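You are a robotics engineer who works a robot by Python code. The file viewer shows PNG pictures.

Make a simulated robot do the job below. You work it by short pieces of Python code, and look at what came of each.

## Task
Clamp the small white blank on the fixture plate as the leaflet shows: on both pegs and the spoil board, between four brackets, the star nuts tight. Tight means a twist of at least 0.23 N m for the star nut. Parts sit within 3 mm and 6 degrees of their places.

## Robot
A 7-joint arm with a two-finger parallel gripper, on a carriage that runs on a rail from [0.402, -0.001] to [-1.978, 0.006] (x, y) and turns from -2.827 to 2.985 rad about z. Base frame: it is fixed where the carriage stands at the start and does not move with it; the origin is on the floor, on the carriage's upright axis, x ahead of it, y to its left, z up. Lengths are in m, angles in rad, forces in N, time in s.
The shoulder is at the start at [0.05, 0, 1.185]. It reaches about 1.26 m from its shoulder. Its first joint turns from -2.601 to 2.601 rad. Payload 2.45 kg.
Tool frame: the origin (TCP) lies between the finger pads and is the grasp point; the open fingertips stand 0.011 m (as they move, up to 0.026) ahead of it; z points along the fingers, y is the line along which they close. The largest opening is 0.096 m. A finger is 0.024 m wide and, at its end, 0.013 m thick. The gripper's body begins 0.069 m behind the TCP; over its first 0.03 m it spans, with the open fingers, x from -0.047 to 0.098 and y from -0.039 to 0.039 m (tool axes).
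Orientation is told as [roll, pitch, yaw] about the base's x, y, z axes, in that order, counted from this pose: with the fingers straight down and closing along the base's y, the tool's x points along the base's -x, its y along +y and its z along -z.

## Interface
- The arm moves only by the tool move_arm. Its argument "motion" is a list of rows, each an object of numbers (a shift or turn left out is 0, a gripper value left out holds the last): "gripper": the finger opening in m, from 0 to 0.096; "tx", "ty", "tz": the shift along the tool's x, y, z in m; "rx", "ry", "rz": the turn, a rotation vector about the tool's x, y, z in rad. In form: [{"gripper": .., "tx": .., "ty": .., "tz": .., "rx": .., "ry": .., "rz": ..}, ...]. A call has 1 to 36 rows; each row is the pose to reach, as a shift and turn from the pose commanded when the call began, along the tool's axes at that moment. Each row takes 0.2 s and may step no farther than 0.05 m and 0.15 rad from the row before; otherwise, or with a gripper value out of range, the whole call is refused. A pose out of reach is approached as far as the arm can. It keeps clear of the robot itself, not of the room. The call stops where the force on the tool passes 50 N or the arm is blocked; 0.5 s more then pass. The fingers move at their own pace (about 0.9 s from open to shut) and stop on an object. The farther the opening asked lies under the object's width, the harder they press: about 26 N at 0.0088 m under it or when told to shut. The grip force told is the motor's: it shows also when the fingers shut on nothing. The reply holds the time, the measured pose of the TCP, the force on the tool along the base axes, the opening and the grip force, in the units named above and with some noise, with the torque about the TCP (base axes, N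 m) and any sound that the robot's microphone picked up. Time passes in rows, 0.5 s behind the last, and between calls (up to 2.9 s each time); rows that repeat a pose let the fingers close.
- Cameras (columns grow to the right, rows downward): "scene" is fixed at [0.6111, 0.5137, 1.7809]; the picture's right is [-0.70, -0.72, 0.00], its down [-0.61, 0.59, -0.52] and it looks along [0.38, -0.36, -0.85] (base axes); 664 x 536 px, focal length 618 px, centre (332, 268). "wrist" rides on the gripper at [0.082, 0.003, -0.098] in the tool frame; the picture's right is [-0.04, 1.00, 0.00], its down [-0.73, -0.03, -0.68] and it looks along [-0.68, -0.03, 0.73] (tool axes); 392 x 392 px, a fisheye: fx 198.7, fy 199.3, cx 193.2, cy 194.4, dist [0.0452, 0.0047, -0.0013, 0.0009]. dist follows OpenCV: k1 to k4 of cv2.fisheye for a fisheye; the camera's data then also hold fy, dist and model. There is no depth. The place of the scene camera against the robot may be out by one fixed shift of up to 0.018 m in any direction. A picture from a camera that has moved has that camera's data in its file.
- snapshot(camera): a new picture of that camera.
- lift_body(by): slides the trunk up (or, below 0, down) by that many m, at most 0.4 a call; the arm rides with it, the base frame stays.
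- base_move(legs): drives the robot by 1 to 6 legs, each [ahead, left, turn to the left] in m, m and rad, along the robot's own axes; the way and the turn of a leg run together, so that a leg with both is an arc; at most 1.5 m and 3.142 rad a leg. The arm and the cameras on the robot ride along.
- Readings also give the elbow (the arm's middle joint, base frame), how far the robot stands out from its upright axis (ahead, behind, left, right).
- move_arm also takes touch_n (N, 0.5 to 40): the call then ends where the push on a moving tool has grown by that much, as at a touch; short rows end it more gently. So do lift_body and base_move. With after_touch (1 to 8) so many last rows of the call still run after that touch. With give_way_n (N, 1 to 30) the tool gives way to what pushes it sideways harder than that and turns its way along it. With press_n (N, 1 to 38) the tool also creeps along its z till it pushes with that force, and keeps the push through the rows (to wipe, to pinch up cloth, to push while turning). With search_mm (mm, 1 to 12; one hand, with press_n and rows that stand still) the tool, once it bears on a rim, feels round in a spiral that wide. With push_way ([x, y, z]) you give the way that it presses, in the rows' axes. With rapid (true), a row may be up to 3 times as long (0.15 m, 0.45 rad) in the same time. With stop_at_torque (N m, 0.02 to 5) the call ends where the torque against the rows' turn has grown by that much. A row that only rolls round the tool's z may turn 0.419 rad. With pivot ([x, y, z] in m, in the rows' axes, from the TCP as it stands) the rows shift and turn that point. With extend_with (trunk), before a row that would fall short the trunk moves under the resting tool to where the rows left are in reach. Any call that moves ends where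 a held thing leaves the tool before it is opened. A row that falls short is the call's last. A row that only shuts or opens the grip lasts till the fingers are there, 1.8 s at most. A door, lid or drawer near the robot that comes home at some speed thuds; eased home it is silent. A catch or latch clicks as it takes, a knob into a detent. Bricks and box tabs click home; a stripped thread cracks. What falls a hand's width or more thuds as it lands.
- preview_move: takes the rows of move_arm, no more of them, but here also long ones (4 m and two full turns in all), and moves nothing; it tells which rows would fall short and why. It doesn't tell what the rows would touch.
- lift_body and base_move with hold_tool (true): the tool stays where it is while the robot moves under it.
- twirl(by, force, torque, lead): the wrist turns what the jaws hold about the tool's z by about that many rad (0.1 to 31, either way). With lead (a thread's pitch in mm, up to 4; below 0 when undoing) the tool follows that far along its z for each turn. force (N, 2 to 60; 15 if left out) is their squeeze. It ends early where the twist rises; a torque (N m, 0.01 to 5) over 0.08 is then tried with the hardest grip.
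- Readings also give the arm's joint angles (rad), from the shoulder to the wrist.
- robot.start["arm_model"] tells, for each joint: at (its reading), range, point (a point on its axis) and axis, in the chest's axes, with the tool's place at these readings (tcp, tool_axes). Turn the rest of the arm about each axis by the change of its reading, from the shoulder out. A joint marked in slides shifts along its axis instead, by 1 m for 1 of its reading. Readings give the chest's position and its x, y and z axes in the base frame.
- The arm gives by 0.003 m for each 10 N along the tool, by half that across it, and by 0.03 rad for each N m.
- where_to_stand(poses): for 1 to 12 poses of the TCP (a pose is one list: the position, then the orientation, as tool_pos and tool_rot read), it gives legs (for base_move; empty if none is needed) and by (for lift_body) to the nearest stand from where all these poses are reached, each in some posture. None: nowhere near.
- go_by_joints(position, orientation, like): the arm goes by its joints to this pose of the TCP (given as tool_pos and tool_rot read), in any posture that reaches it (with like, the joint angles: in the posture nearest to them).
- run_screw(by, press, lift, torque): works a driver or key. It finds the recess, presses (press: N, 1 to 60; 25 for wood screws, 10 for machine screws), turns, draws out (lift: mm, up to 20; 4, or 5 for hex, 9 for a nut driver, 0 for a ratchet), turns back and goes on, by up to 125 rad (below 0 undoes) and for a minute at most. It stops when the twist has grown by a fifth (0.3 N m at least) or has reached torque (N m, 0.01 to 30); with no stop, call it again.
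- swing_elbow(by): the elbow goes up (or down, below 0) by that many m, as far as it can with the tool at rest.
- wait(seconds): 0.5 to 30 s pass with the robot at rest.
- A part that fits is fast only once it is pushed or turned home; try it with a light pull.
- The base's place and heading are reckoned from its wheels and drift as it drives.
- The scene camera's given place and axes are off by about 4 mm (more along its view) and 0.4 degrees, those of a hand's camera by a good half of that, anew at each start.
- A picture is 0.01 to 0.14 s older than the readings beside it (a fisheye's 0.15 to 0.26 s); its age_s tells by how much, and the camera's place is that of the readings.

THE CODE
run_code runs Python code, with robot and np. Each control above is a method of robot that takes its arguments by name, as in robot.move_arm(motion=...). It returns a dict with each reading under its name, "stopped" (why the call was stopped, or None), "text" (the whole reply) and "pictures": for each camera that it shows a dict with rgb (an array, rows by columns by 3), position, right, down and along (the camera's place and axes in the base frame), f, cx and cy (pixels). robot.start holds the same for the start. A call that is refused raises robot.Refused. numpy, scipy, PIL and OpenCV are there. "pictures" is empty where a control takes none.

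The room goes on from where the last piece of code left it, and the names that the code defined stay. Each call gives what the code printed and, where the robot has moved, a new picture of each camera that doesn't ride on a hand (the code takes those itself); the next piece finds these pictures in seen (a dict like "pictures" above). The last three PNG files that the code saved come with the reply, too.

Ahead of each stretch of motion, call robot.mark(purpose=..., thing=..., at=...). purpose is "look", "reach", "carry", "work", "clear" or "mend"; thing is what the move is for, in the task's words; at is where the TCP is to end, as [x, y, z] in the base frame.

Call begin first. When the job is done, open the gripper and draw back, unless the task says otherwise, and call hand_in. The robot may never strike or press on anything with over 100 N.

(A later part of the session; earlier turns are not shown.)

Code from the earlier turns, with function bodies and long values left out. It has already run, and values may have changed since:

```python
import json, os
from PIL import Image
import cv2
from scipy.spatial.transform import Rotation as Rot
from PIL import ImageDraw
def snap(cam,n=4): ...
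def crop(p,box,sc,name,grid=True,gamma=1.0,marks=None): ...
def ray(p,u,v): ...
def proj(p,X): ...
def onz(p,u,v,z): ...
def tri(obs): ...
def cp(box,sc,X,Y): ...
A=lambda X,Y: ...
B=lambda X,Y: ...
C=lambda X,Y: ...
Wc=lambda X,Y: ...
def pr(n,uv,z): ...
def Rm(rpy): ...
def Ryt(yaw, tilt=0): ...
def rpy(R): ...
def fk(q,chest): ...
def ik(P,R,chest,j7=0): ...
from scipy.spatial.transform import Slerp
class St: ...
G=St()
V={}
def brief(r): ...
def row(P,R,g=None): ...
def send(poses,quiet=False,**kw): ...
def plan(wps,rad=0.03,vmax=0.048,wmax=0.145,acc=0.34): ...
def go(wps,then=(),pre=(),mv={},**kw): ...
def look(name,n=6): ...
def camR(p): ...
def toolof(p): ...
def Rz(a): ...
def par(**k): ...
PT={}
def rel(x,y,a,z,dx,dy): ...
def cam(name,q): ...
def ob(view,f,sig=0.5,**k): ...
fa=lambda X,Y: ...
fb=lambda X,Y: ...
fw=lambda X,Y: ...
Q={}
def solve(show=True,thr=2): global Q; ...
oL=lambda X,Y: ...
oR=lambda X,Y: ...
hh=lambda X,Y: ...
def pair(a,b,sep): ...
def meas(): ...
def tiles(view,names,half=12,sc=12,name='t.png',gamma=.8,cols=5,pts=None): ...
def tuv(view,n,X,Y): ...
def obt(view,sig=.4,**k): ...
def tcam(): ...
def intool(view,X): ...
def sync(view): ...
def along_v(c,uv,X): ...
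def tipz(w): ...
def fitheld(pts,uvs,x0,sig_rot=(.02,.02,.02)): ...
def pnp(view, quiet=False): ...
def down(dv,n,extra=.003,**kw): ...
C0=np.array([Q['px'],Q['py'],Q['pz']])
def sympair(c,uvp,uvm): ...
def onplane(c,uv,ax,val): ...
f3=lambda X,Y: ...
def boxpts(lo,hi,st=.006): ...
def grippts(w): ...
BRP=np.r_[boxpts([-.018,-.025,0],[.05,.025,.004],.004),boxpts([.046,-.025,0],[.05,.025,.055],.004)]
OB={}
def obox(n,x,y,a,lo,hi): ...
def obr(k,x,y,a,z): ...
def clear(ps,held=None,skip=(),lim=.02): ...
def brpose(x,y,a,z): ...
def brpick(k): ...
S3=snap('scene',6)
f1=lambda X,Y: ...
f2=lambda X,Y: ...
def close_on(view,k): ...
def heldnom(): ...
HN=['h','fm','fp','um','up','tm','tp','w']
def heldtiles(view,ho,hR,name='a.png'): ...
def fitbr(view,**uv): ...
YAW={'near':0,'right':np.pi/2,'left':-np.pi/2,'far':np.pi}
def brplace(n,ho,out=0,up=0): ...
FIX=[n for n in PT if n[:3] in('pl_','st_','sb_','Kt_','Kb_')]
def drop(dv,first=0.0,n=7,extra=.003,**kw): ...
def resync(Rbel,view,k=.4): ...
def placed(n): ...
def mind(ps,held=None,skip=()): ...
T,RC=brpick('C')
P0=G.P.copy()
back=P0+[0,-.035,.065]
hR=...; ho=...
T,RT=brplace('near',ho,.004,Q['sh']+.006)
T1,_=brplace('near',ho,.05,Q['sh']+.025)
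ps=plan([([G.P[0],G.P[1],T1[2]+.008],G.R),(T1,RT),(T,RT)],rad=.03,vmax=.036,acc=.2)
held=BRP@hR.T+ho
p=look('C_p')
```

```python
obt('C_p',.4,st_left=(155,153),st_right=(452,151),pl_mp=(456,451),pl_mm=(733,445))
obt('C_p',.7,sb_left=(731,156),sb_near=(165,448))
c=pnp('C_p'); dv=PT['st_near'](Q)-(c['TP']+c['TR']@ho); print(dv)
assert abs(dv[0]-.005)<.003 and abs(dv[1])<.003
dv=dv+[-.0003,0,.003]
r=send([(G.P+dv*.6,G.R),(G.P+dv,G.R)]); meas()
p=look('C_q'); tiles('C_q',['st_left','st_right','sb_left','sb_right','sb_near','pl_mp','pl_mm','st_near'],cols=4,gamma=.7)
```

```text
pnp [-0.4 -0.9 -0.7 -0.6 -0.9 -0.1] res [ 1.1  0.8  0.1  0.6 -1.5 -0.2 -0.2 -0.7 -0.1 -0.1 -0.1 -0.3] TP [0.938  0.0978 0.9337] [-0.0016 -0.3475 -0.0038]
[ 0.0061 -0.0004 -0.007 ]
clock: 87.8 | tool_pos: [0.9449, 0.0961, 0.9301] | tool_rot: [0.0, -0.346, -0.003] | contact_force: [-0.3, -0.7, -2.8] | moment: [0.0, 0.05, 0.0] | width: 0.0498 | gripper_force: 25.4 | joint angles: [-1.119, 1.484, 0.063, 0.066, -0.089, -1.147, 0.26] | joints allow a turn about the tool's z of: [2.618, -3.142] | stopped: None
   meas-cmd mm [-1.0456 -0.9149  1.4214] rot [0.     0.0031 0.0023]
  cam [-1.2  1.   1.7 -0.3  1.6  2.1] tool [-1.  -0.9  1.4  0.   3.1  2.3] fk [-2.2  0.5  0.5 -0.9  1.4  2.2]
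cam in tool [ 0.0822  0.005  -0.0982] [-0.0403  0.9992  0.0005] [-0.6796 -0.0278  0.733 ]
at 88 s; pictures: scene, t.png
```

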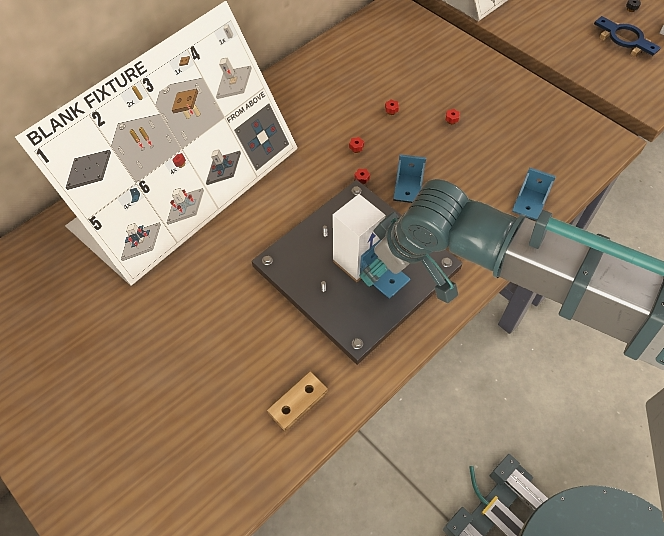

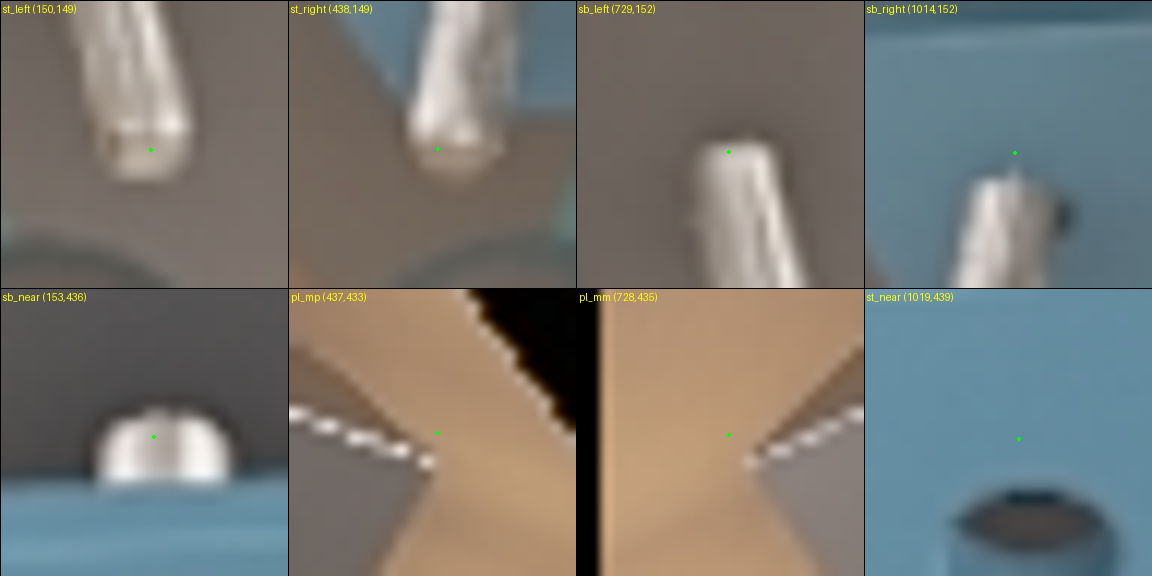

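```python
obt('C_q',.4,st_left=(147,160),st_right=(452,162),pl_mp=(443,464),pl_mm=(743,464))
obt('C_q',.7,sb_left=(735,166),sb_near=(163,457))
c=pnp('C_q'); dv=PT['sb_near'](Q)-(c['TP']+c['TR']@ho); print(dv)
assert np.linalg.norm(dv[:2])<.0025
r=drop(dv*[.8,.8,1],first=-.001,touch_n=5); meas()
p=look('C_i'); crop(p,(130,85,260,245),6,'a.png',gamma=.7)
```

```text
pnp [-1.6 -0.6 -0.5 -0.2 -0.9 -0.5] res [ 1.2  0.9 -0.4  0.3 -1.  -0.5 -0.1 -1.1 -0.4  0.1  0.2  0.7] TP [0.9431 0.0975 0.9298] [-0.0005 -0.3483 -0.0035]
[ 0.001  -0.0001 -0.0277]
clock: 89.0 | tool_pos: [0.945, 0.097, 0.9273] | tool_rot: [0.0, -0.346, -0.003] | contact_force: [-0.6, 0.4, -3.0] | moment: [-0.02, 0.01, -0.01] | width: 0.0498 | gripper_force: 25.4 | joint angles: [-1.119, 1.48, 0.063, 0.066, -0.089, -1.141, 0.262] | joints allow a turn about the tool's z of: [2.618, -3.142] | stopped in row 4: the force on the tool changed by as much as was asked; the commanded pose now lies on the row's line, as far along as the tool got | stopped: stopped in row 4: the force on the tool changed by as much as was asked; the commanded pose now lies on the row's line, as far along as the tool got
   meas-cmd mm [0. 0. 0.] rot [0. 0. 0.]
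  cam [ 0.4  0.8 -0.4 -1.  -1.3 -1.2] tool [0. 0. 0. 0. 0. 0.] fk [-1.1  0.6 -0.4  0.3 -3.6 -1.4]
cam in tool [ 0.0819  0.004  -0.0973] [-0.0409  0.9992  0.0016] [-0.6795 -0.029   0.7331]
at 89 s; pictures: scene, a.png
```

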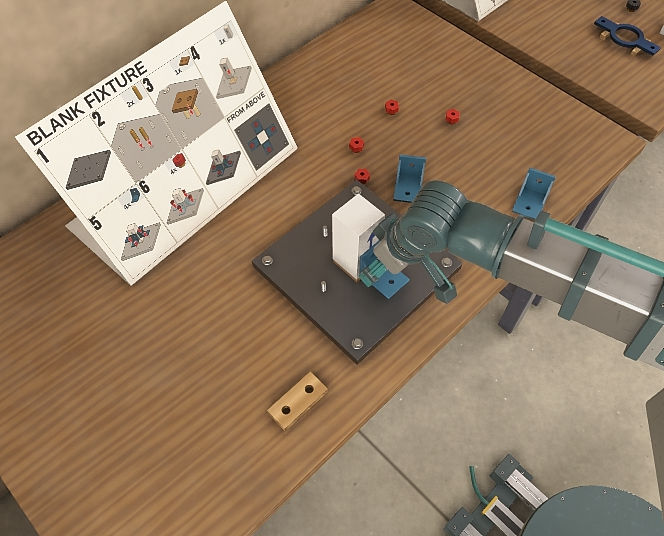

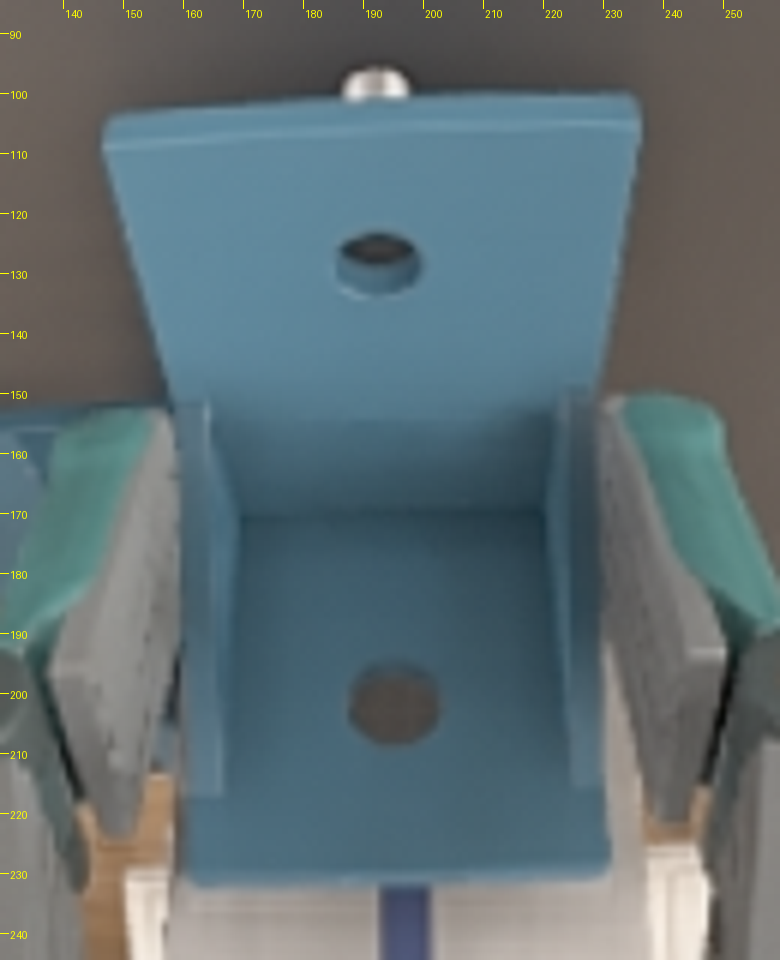

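```python
tiles('C_i',['st_left','st_right','sb_left','sb_right','sb_near','pl_mp','pl_mm','st_near'],cols=4,gamma=.7)
ims=[]
for v in('B_p','B_q','B_i','C_p','C_q','C_i'):
    a=V[v]['rgb'][86:140,180:205]; a=255*(a/255)**.55
    ims.append(cv2.resize(a,None,fx=11,fy=11,interpolation=cv2.INTER_CUBIC))
Image.fromarray(np.clip(np.hstack(ims),0,255).astype(np.uint8)).save('a.png')
for v in('B_q','C_p','C_q','C_i'): print(v,V[v]['rgb'][117:135,190:195].mean((1,2)).round(0))
S4=snap('scene',6); crop(S4,(300,180,420,310),7,'b.png',marks=proj(cam('S0',Q),[PT[n](Q) for n in FIX]))
```

```text
B_q [66. 67. 51. 25. 15. 19. 19. 19. 26. 45. 43. 43. 42. 55. 63. 61. 60. 60.]
C_p [ 98.  98.  98.  98.  99. 101.  75.  16.   9.  34.  41.  42.  63.  73.  74.  72.  78. 105.]
C_q [103. 103. 102. 102. 103. 105.  80.  28.  37.  39.  38.  38.  64.  77.  77.  76.  82. 111.]
C_i [97. 96. 96. 96. 97. 98. 81. 40. 33. 35. 28. 29. 55. 69. 70. 68. 72. 94.]
at 89 s; pictures: t.png, a.png, b.png
```

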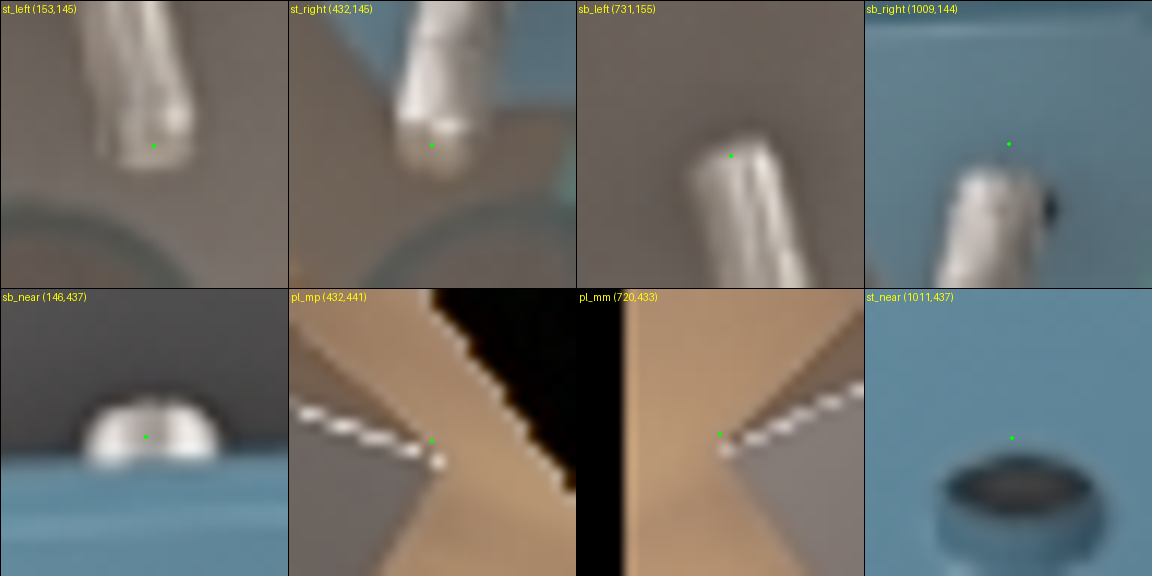

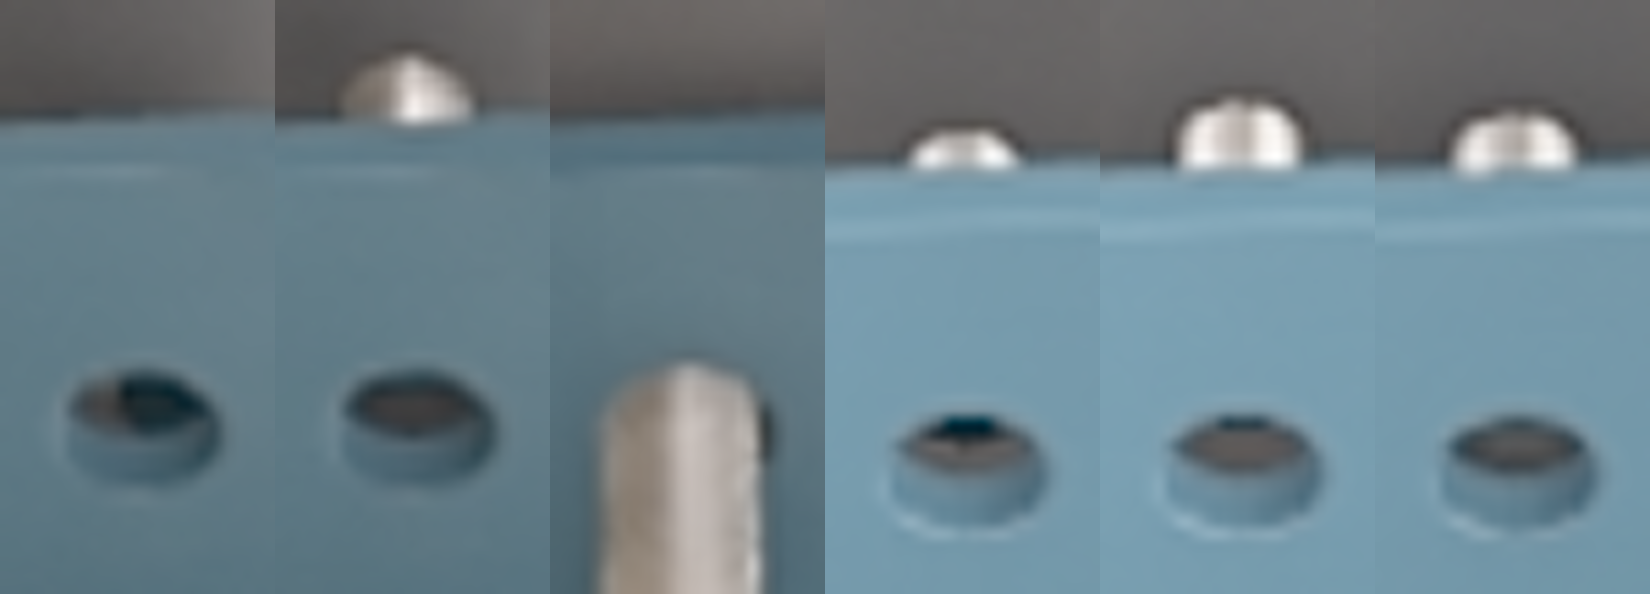

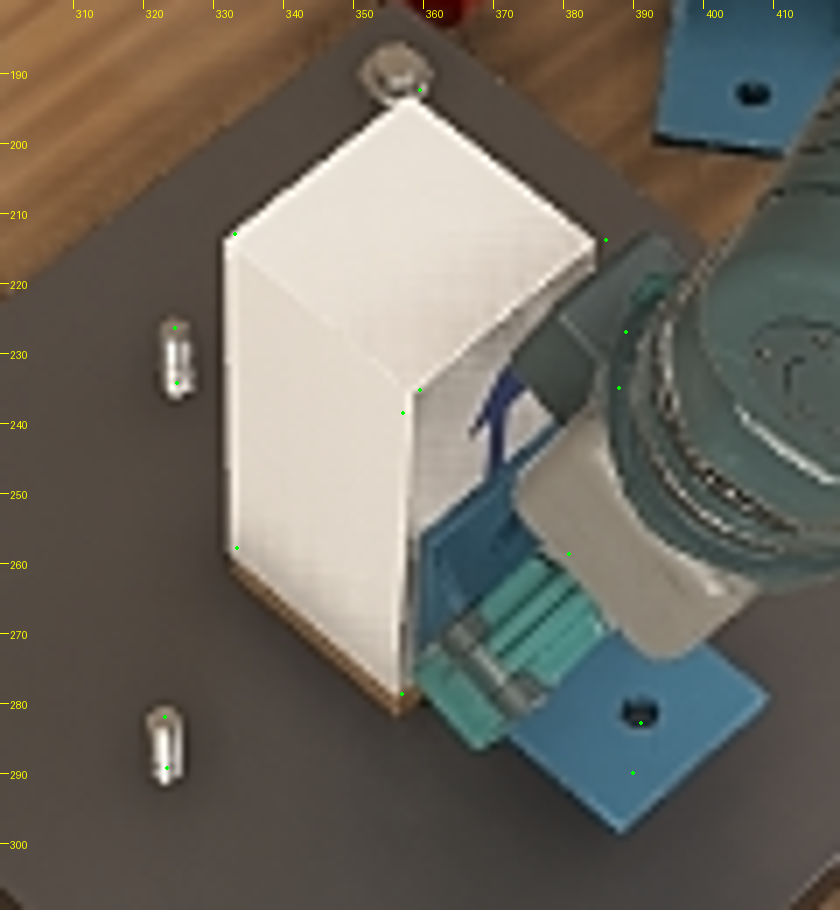

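```python
obt('C_i',.4,st_left=(152,153),st_right=(435,158),pl_mp=(450,462),pl_mm=(718,452))
obt('C_i',.7,sb_left=(731,166),sb_near=(151,447))
c=pnp('C_i'); print(PT['st_near'](Q)-(c['TP']+c['TR']@ho))
circ=lambda r_,n=24:r_*np.c_[np.cos(np.arange(n)*2*np.pi/n),np.sin(np.arange(n)*2*np.pi/n),np.zeros(n)]
def holeviews(vs,stud,ho,hR,name='a.png'):
    out=[]
    for v in vs:
        c=cam(v,Q); a=V[v]['rgb'][86:140,180:205]; a=255*(a/255)**.55; s=18
        im=Image.fromarray(np.clip(cv2.resize(a,None,fx=s,fy=s,interpolation=cv2.INTER_CUBIC),0,255).astype(np.uint8)); d=ImageDraw.Draw(im)
        for U,col in((proj(c,PT['st_'+stud](Q)+circ(.0032)),(0,255,0)),(proj(c,PT['sb_'+stud](Q)+circ(.004)),(0,255,0)),(proj(tcam(),ho+circ(.0045)@hR.T),(255,0,0)),(proj(tcam(),ho+(circ(.0045)+[0,0,Q['rt']])@hR.T),(255,255,0))):
            for u,w in U: X=(u-180+.5)*s;Y=(w-86+.5)*s; d.ellipse([X-1.5,Y-1.5,X+1.5,Y+1.5],fill=col)
        out.append(np.array(im))
    Image.fromarray(np.hstack(out)).save(name)
holeviews(['C_p','C_q','C_i'],'near',ho,hR)
f2=lambda X,Y:cp((300,180),7,X,Y); sc_=cam('S0',Q)
z_=PT['st_near'](Q)[2]+Q['rt']+.0005
print(onz(sc_,*f2(640,713),z_)-PT['st_near'](Q))
print([onz(sc_,*f2(*u),Q['pz']+Q['bt']+Q['kh'])-C0 for u in[(224,240),(410,95),(598,243),(414,391)]])
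```

```text
pnp [-0.5 -0.2 -1.  -0.2 -1.1  0. ] res [ 1.   1.3  0.  -0.1 -1.5 -0.7 -0.1 -0.8  0.5  0.2  0.   0.8] TP [0.9449 0.0975 0.9258] [-0.0013 -0.3485 -0.0037]
[-0.0008 -0.0001  0.0008]
[0.0003 0.0007 0.005 ]
[array([0.0303, 0.0305, 0.1392]), array([ 0.0297, -0.0276,  0.1392]), array([-0.0283, -0.0276,  0.1392]), array([-0.0273,  0.0296,  0.1392])]
at 89 s; pictures: a.png
```

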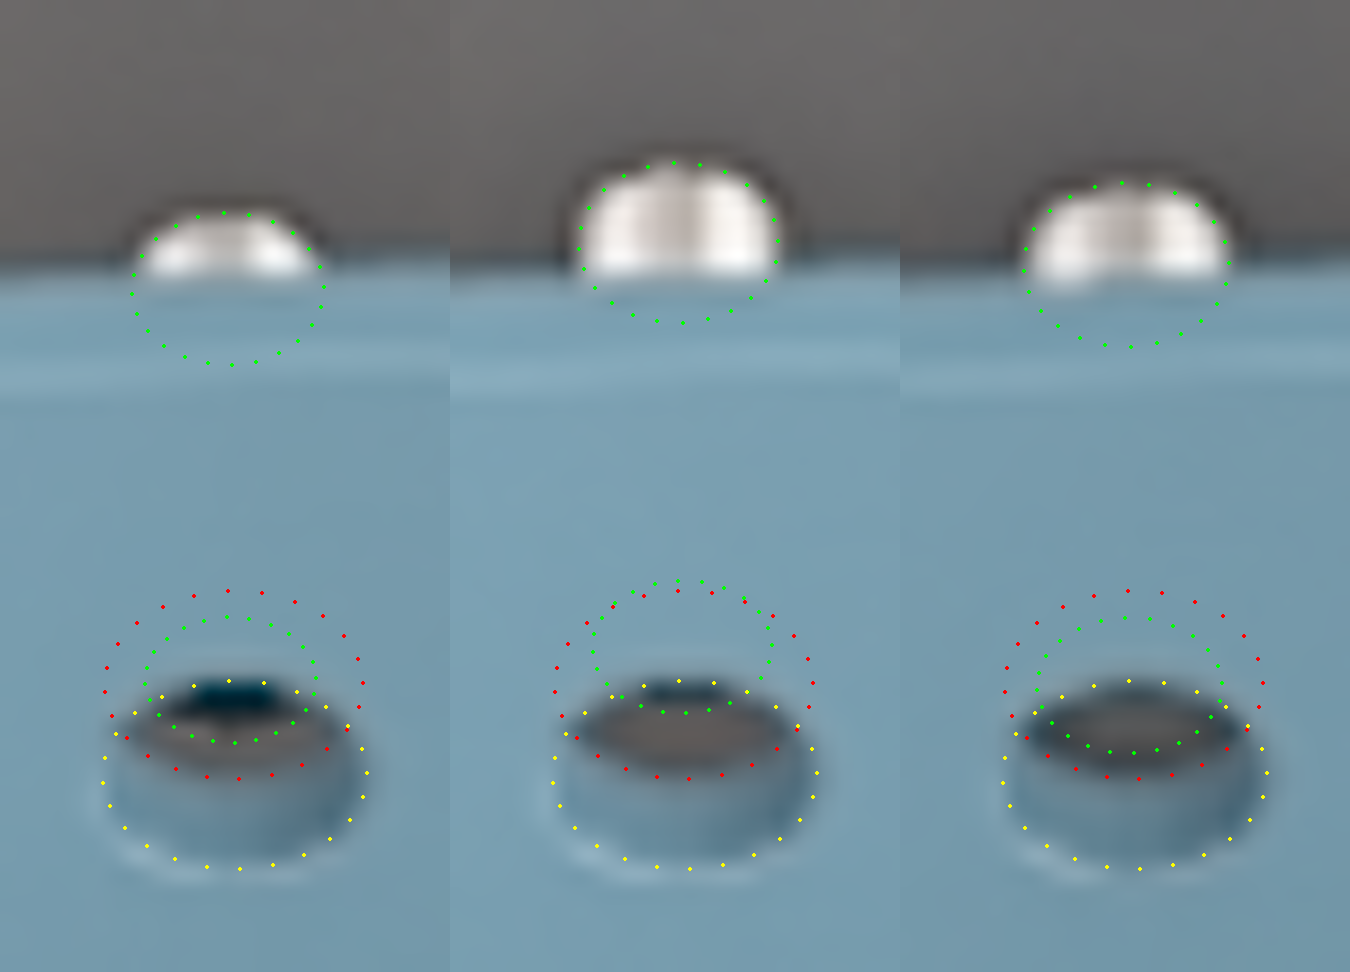

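```python
resync(RT,'C_i')
r=drop(np.array([-.0011,0,-.024]),first=0,touch_n=7); meas()
p=look('C_j'); crop(p,(130,85,260,245),6,'a.png',gamma=.7)
```

```text
clock: 90.9 | tool_pos: [0.9439, 0.098, 0.9132] | tool_rot: [0.001, -0.346, -0.003] | contact_force: [-2.8, 0.0, -1.9] | moment: [0.03, 0.08, -0.01] | width: 0.0498 | gripper_force: 26.5 | joint angles: [-1.121, 1.454, 0.065, 0.068, -0.087, -1.117, 0.264] | joints allow a turn about the tool's z of: [2.618, -3.142] | stopped in row 7: the force on the tool changed by as much as was asked; the commanded pose now lies on the row's line, as far along as the tool got | stopped: stopped in row 7: the force on the tool changed by as much as was asked; the commanded pose now lies on the row's line, as far along as the tool got
   meas-cmd mm [0. 0. 0.] rot [0. 0. 0.]
  cam [ 1.2 -0.2  0.8  1.5 -1.9 -0.1] tool [0. 0. 0. 0. 0. 0.] fk [ 1.3  1.9 -2.1  1.7 -1.3  0.2]
cam in tool [ 0.0808  0.0027 -0.0982] [-0.0408  0.9992 -0.0012] [-0.6799 -0.0269  0.7328]
at 91 s; pictures: scene, a.png
```

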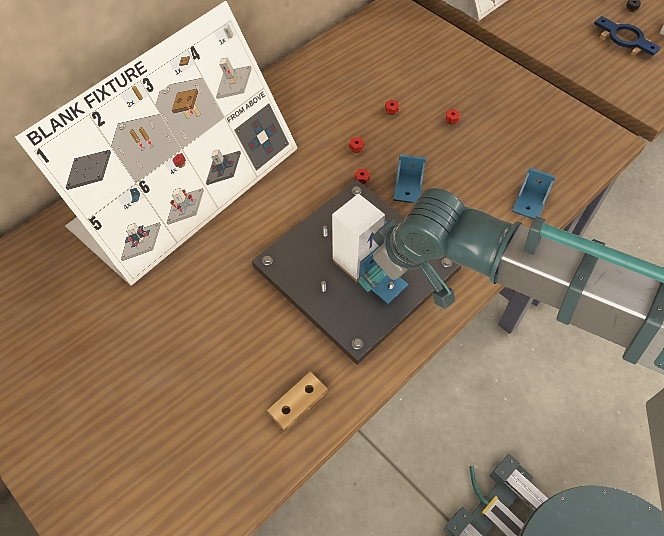

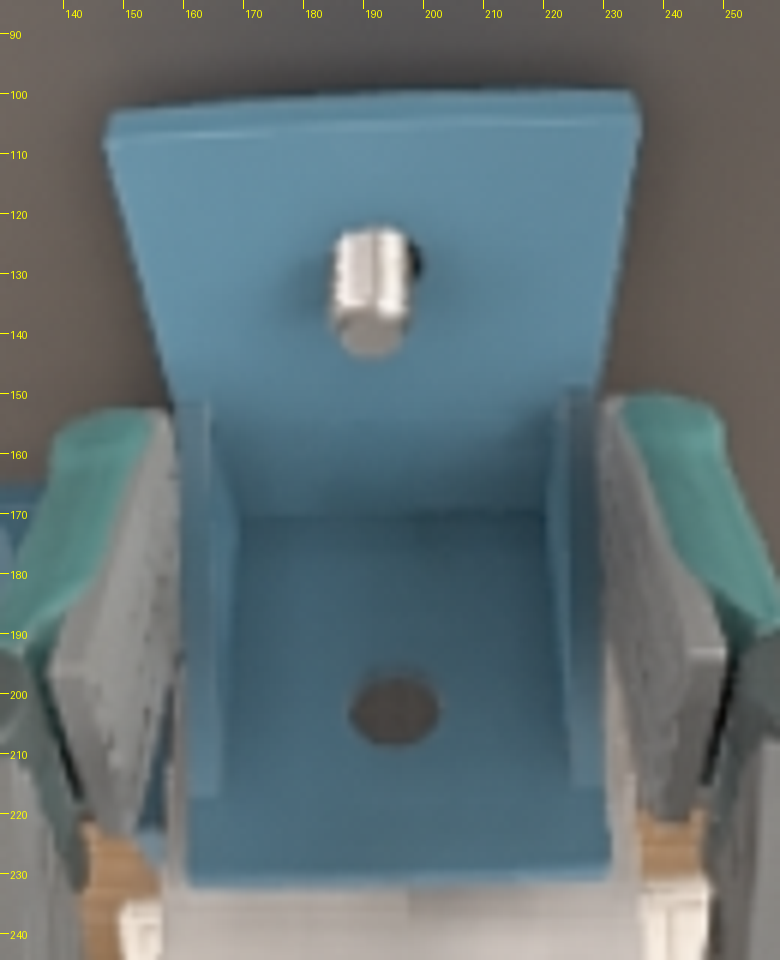

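```python
resync(RT,'C_j')
r=drop(np.array([-.0017,-.0003,-.0115]),first=0,n=5,touch_n=7); meas()
p=look('C_k'); crop(p,(130,85,260,245),6,'a.png',gamma=.7)
```

```text
clock: 92.2 | tool_pos: [0.9434, 0.0978, 0.9127] | tool_rot: [0.001, -0.349, -0.004] | contact_force: [-0.5, -0.2, -2.3] | moment: [-0.01, 0.02, 0.01] | width: 0.0498 | gripper_force: 26.3 | joint angles: [-1.121, 1.454, 0.065, 0.066, -0.089, -1.115, 0.264] | joints allow a turn about the tool's z of: [2.618, -3.142] | stopped in row 4: the force on the tool changed by as much as was asked; the commanded pose now lies on the row's line, as far along as the tool got | stopped: stopped in row 4: the force on the tool changed by as much as was asked; the commanded pose now lies on the row's line, as far along as the tool got
   meas-cmd mm [0. 0. 0.] rot [0. 0. 0.]
  cam [ 0.7  0.6 -0.1  2.7 -0.6  0.5] tool [0. 0. 0. 0. 0. 0.] fk [ 0.4  1.3 -1.3  0.2 -0.6  1.6]
cam in tool [ 0.0814  0.0034 -0.0976] [-0.0407  0.9992 -0.0025] [-0.6789 -0.0258  0.7337]
at 92 s; pictures: scene, a.png
```

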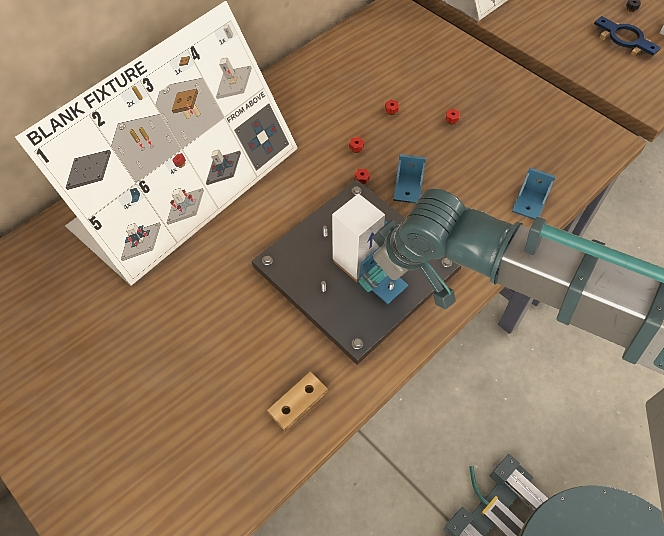

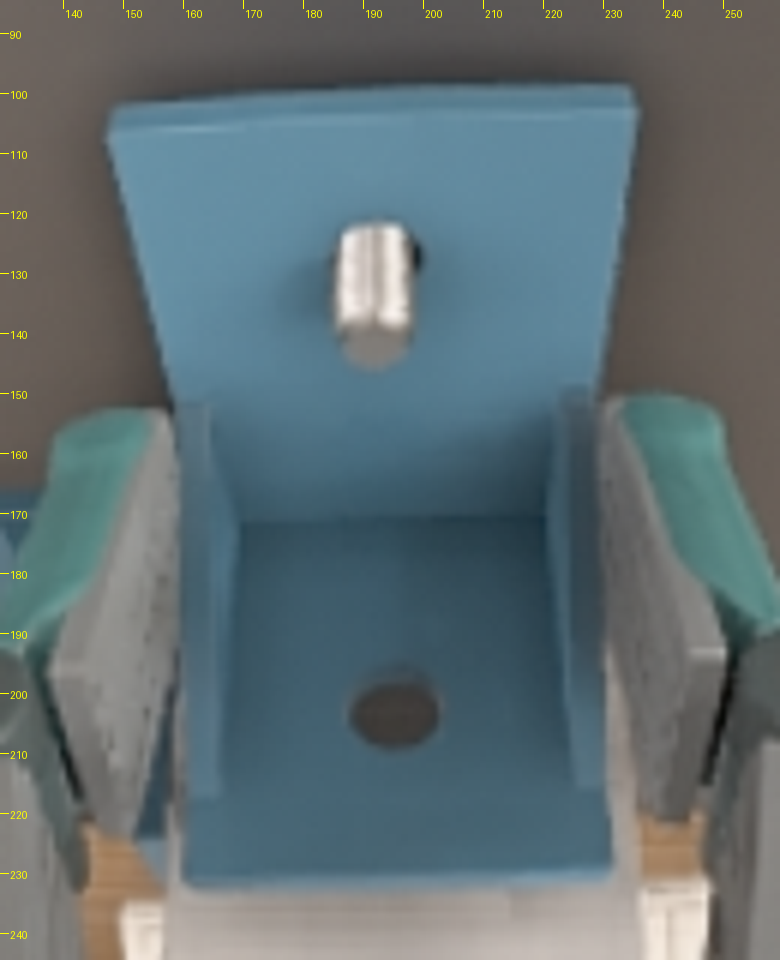

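```python
heldtiles('C_k',ho,hR)
tiles('C_k',['st_left','st_right','sb_left','st_near','pl_mp','pl_mm'],cols=3,gamma=.7)
S5=snap('scene',10); sc_=cam('S0',Q)
mk=proj(sc_,[rel(Q['px'],Q['py'],Q['pa'],Q['pz']+z,i*.029,j*.029) for z in(0,Q['bt']) for i,j in((1,1),(-1,1),(-1,-1))])
crop(S5,(325,250,385,290),14,'b1.png',marks=mk,gamma=.7);crop(S3,(325,250,385,290),14,'b2.png',marks=mk,gamma=.7)
Image.fromarray(np.vstack([np.array(Image.open(f)) for f in('b2.png','b1.png')])).save('b.png'); os.remove('b1.png');os.remove('b2.png')
```

```text
at 92 s; pictures: a.png, t.png, b.png
```

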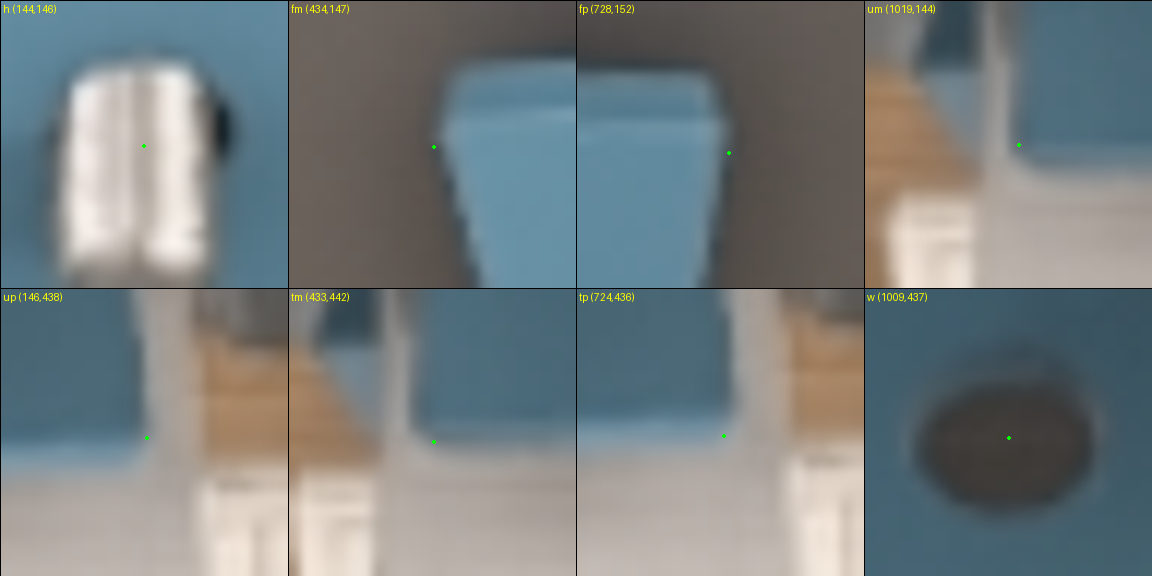

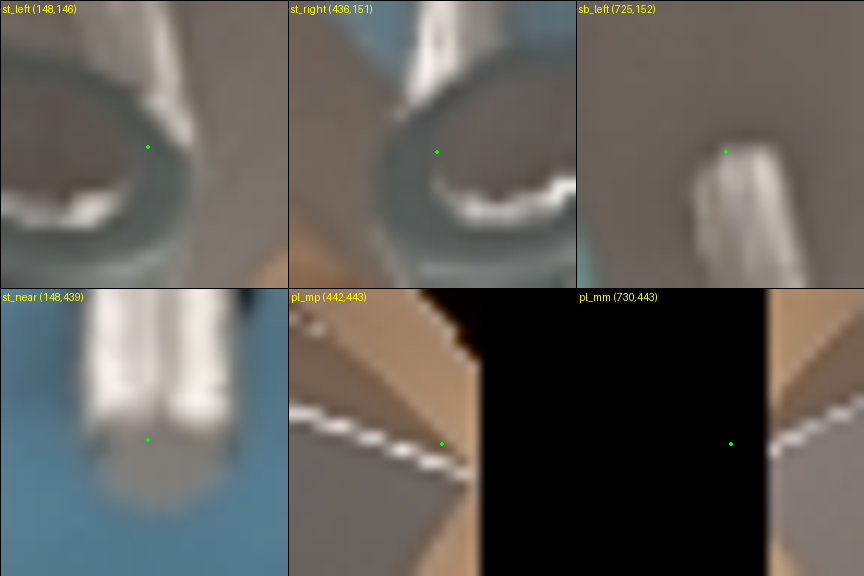

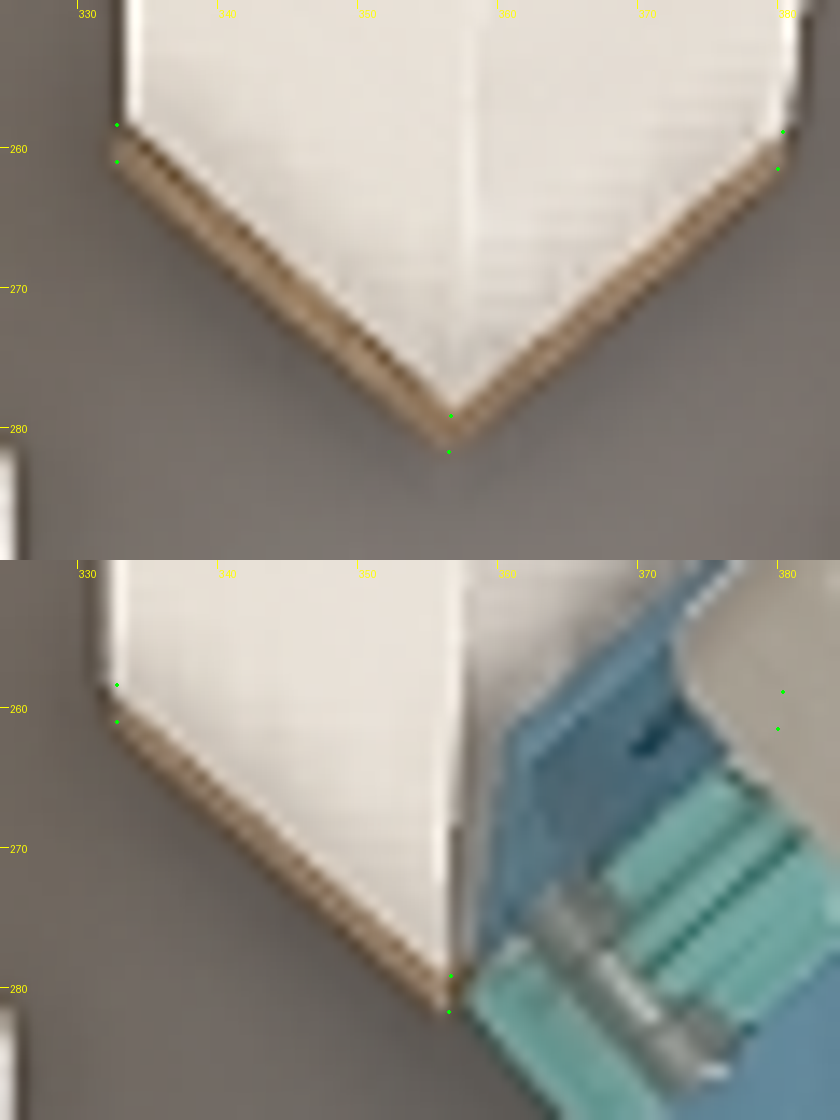

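```python
ho2,hR2=fitbr('C_k',fm=(442,124),fp=(724,124),um=(1016,154),up=(145,442),tp=(728,446),w=(1008,448))
obt('C_k',.4,st_near=(162,467),pl_mp=(478,478),pl_mm=(757,457)); obt('C_k',.7,sb_left=(735,174))
c=pnp('C_k'); Wd=lambda x:c['TP']+c['TR']@(ho2+hR2@x)
print('hole-stud',Wd([0,0,0])-PT['sb_near'](Q),'heel',Wd([Q['rl'],.025,0])-C0,Wd([Q['rl'],-.025,0])-C0,'top',Wd([Q['rl'],0,.054])-C0,'toe',Wd([-.018,0,0])-C0)
print(Rot.from_matrix(c['TR']@hR2).as_euler('xyz'),C0,Q['px'],Q['pz'])
```

```text
held dev [ -1.7  -0.1  -0.6   1.3 -39.   -1.1] res [-0.8 -0.1  0.2  1.5 -1.5 -0.8  1.9  0.2  0.5 -0.3 -0.1 -0.7]
pnp [-0.9 -1.  -1.1 -4.2 -0.  -0.6] res [ 1.7  0.1 -2.8 -0.2 -2.4 -0.   0.5 -0.3] TP [0.9432 0.0974 0.9115] [-0.0005 -0.3496 -0.0035]
hole-stud [-0.0008  0.      0.0085] heel [-0.0306  0.0255  0.0108] [-0.0307 -0.0245  0.0109] top [-0.0328  0.0007  0.0648] toe [-0.0982  0.0007  0.0082]
[-0.0021 -0.0395 -0.0031] [1.0013 0.0967 0.8697] 1.0015700896150048 0.8700652422121926
at 92 s; pictures: none, as the robot has not moved
```

```python
robot.mark(purpose='mend',thing='second bracket',at=brplace('near',ho)[0].tolist())
G.P=c['TP'].copy(); G.R=Slerp([0,1],Rot.from_matrix([RT,c['TR']]))(.5).as_matrix()
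piv=Wd([Q['rl'],0,0]); dR=Rot.from_euler('y',.04).as_matrix()
T=piv+dR@(G.P-piv)+[-.002,0,0]; print(T-G.P)
r=send([(T,dR@G.R)]); meas()
p=look('C_l'); heldtiles('C_l',ho2,hR2); tiles('C_l',['st_left','st_right','sb_left','st_near','pl_mp','pl_mm'],cols=3,gamma=.7)
```

```text
[-0.0007  0.      0.0011]
clock: 92.8 | tool_pos: [0.9445, 0.0968, 0.9131] | tool_rot: [0.004, -0.313, -0.004] | contact_force: [2.1, -0.6, -3.9] | moment: [0.04, -0.08, 0.0] | width: 0.0498 | gripper_force: 25.8 | joint angles: [-1.117, 1.461, 0.066, 0.07, -0.077, -1.157, 0.255] | joints allow a turn about the tool's z of: [2.618, -3.142] | stopped: None
   meas-cmd mm [ 2.0068 -0.6124  0.5288] rot [ 0.0042 -0.0037  0.0017]
  cam [ 1.4  0.2  0.2  3.  -3.2  2.7] tool [ 2.  -0.6  0.5  4.2 -3.7  1.7] fk [ 1.5 -0.7  0.7  1.7 -3.1  2. ]
cam in tool [ 0.0827  0.0038 -0.0979] [-0.0389  0.9993  0.0011] [-0.6782 -0.0273  0.7343]
at 93 s; pictures: scene, a.png, t.png
```

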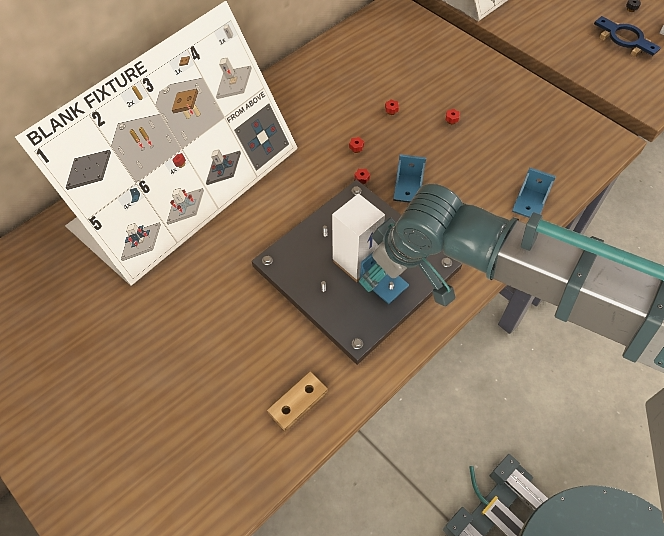

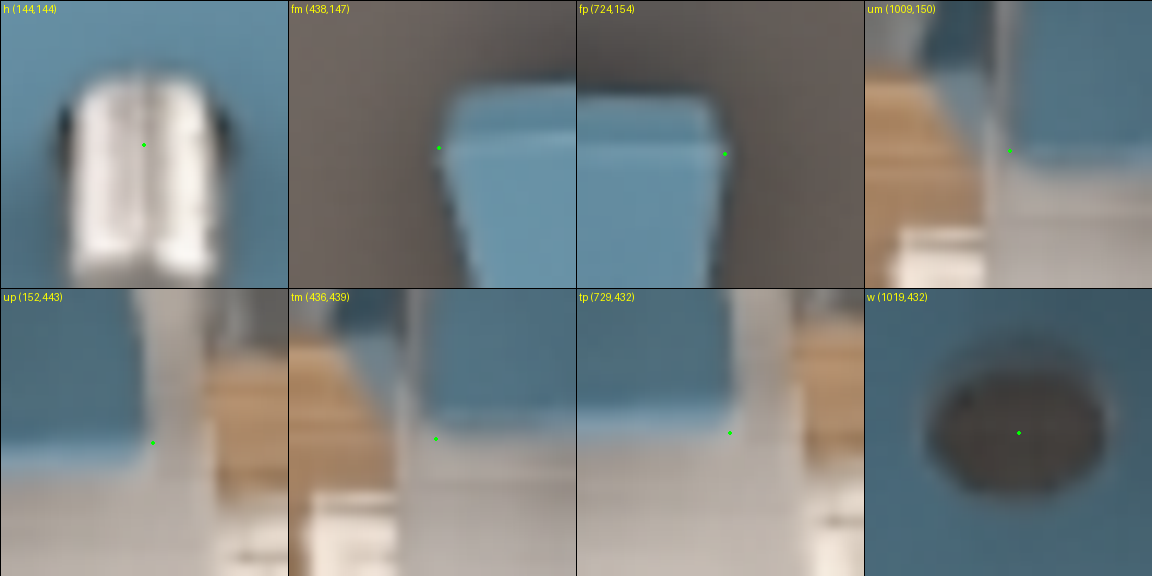

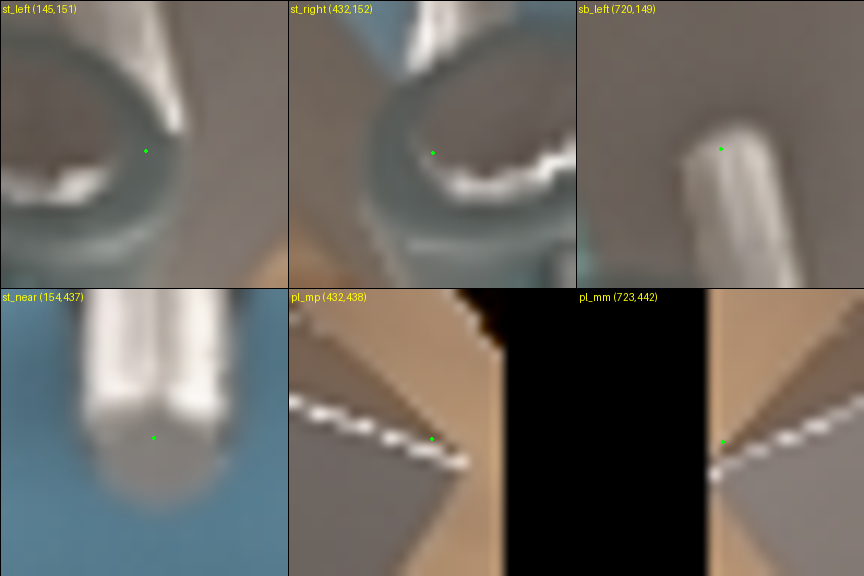

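```python
RT2=G.R.copy()
r=drop(np.array([-.0004,0,-.0105]),first=-.001,n=5,touch_n=7); meas()
p=look('C_m'); crop(p,(130,85,260,245),6,'a.png',gamma=.7)
```

```text
clock: 94.7 | tool_pos: [0.9451, 0.0975, 0.9046] | tool_rot: [0.002, -0.314, -0.003] | contact_force: [3.4, 0.0, -2.8] | moment: [0.01, -0.12, 0.01] | width: 0.0498 | gripper_force: 25.4 | joint angles: [-1.117, 1.447, 0.066, 0.07, -0.079, -1.14, 0.257] | joints allow a turn about the tool's z of: [2.618, -3.142] | stopped in row 6: the force on the tool changed by as much as was asked; the commanded pose now lies on the row's line, as far along as the tool got | stopped: stopped in row 6: the force on the tool changed by as much as was asked; the commanded pose now lies on the row's line, as far along as the tool got
   meas-cmd mm [0. 0. 0.] rot [0. 0. 0.]
  cam [-1.   0.1  0.5 -1.8  0.4  0.8] tool [0. 0. 0. 0. 0. 0.] fk [-1.5 -1.1  0.5 -1.1 -1.8 -0.4]
cam in tool [ 0.0827  0.0032 -0.0988] [-0.0389  0.9993  0.0018] [-0.6782 -0.0277  0.7342]
at 95 s; pictures: scene, a.png
```

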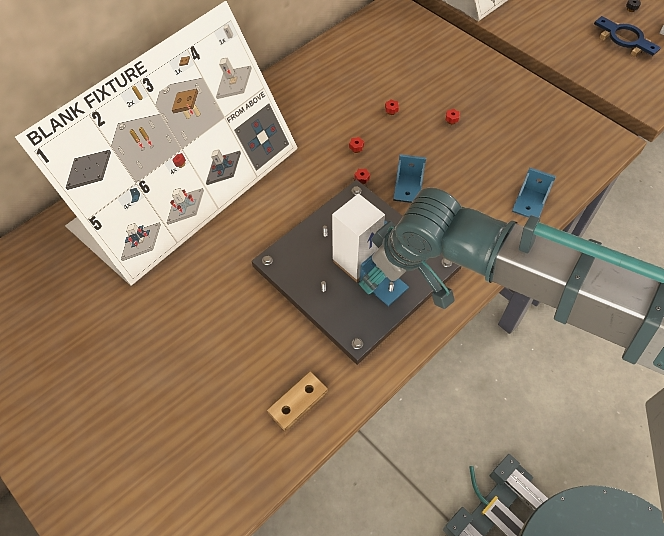

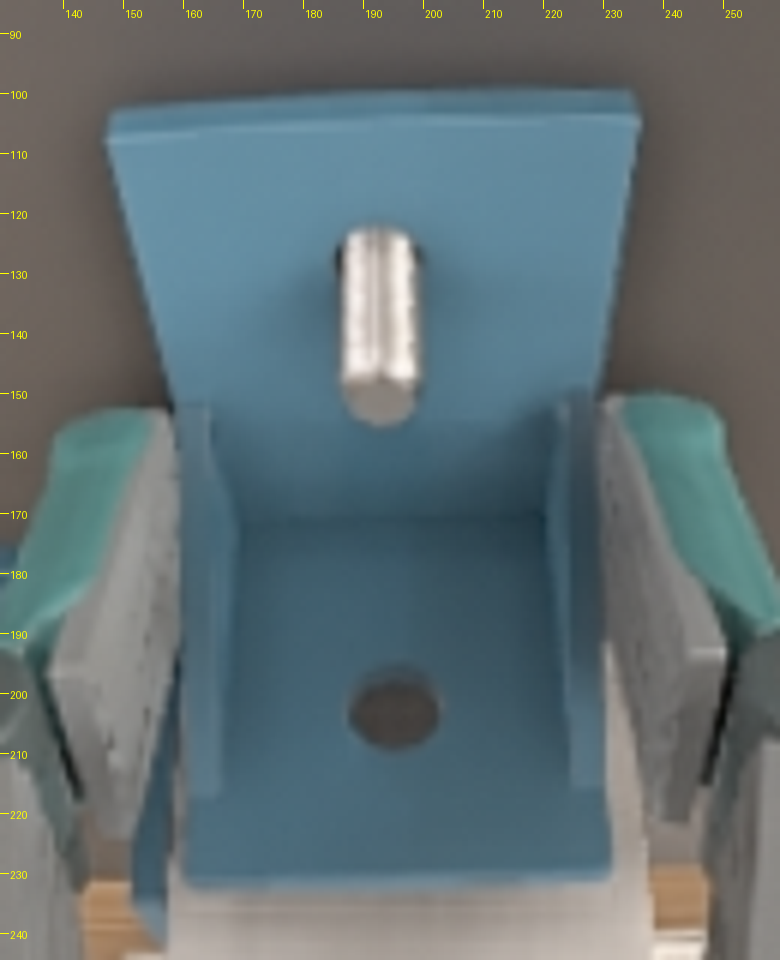

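```python
resync(RT2,'C_m',k=.6); G.P+=[-.0005,0,0]; placed('near')
T,RA=brpick('A'); P0=G.P.copy(); G.g=.072
back=P0+[-.03,0,.065]
ps=plan([(back,G.R,.072),(T+[0,0,.095],RA),(T+[0,0,.005],RA)],rad=.025,vmax=.036,acc=.2)
clear(ps); assert mind(ps)>.005
robot.mark(purpose='clear',thing='second bracket',at=back.tolist())
send([(G.P,G.R,.072)],quiet=True)
robot.mark(purpose='reach',thing='third bracket',at=T.tolist())
r=send(ps); meas()
p=look('A_g'); tiles('A_g',['A'+n for n in HN],cols=4,gamma=.7)
S6=snap('scene',8); crop(S6,(300,180,420,310),8,'b.png',marks=mk)
```

```text
18 rows; box-blank 11mm@1, fing-plate 19mm@1, fing-blank 15mm@1, fing-brrightw 18mm@1, fing-brrightg 18mm@1, fing-brnearw 11mm@1, fing-brnearg 11mm@1, fing-brnearb 18mm@1, fing-brAw 10mm@16, fing-brAg 10mm@18, fing-table 16mm@18, fing-brAb 16mm@18
every row is in reach
clock: 99.5 | tool_pos: [0.875, -0.2451, 0.8904] | tool_rot: [0.0, -0.347, -1.225] | contact_force: [0.3, -0.4, -0.9] | moment: [-0.01, 0.0, 0.0] | width: 0.0719 | gripper_force: 0.1 | joint angles: [-0.641, 1.412, 0.056, 0.058, -0.302, -1.227, 1.056] | joints allow a turn about the tool's z of: [1.92, -4.014] | stopped: None
   meas-cmd mm [-0.3241 -1.5192  1.0447] rot [ 0.0019  0.0007 -0.0043]
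  cam [ 0.6 -0.6  0.5  4.6 -1.3 -3.6] tool [-0.3 -1.5  1.   1.9  0.7 -4.3] fk [ 0.4 -0.8  0.5  4.1 -1.2 -2.6]
cam in tool [ 0.0825  0.0039 -0.0978] [-0.0405  0.9991 -0.0025] [-0.6772 -0.0255  0.7353]
at 99 s; pictures: scene, t.png, b.png
```

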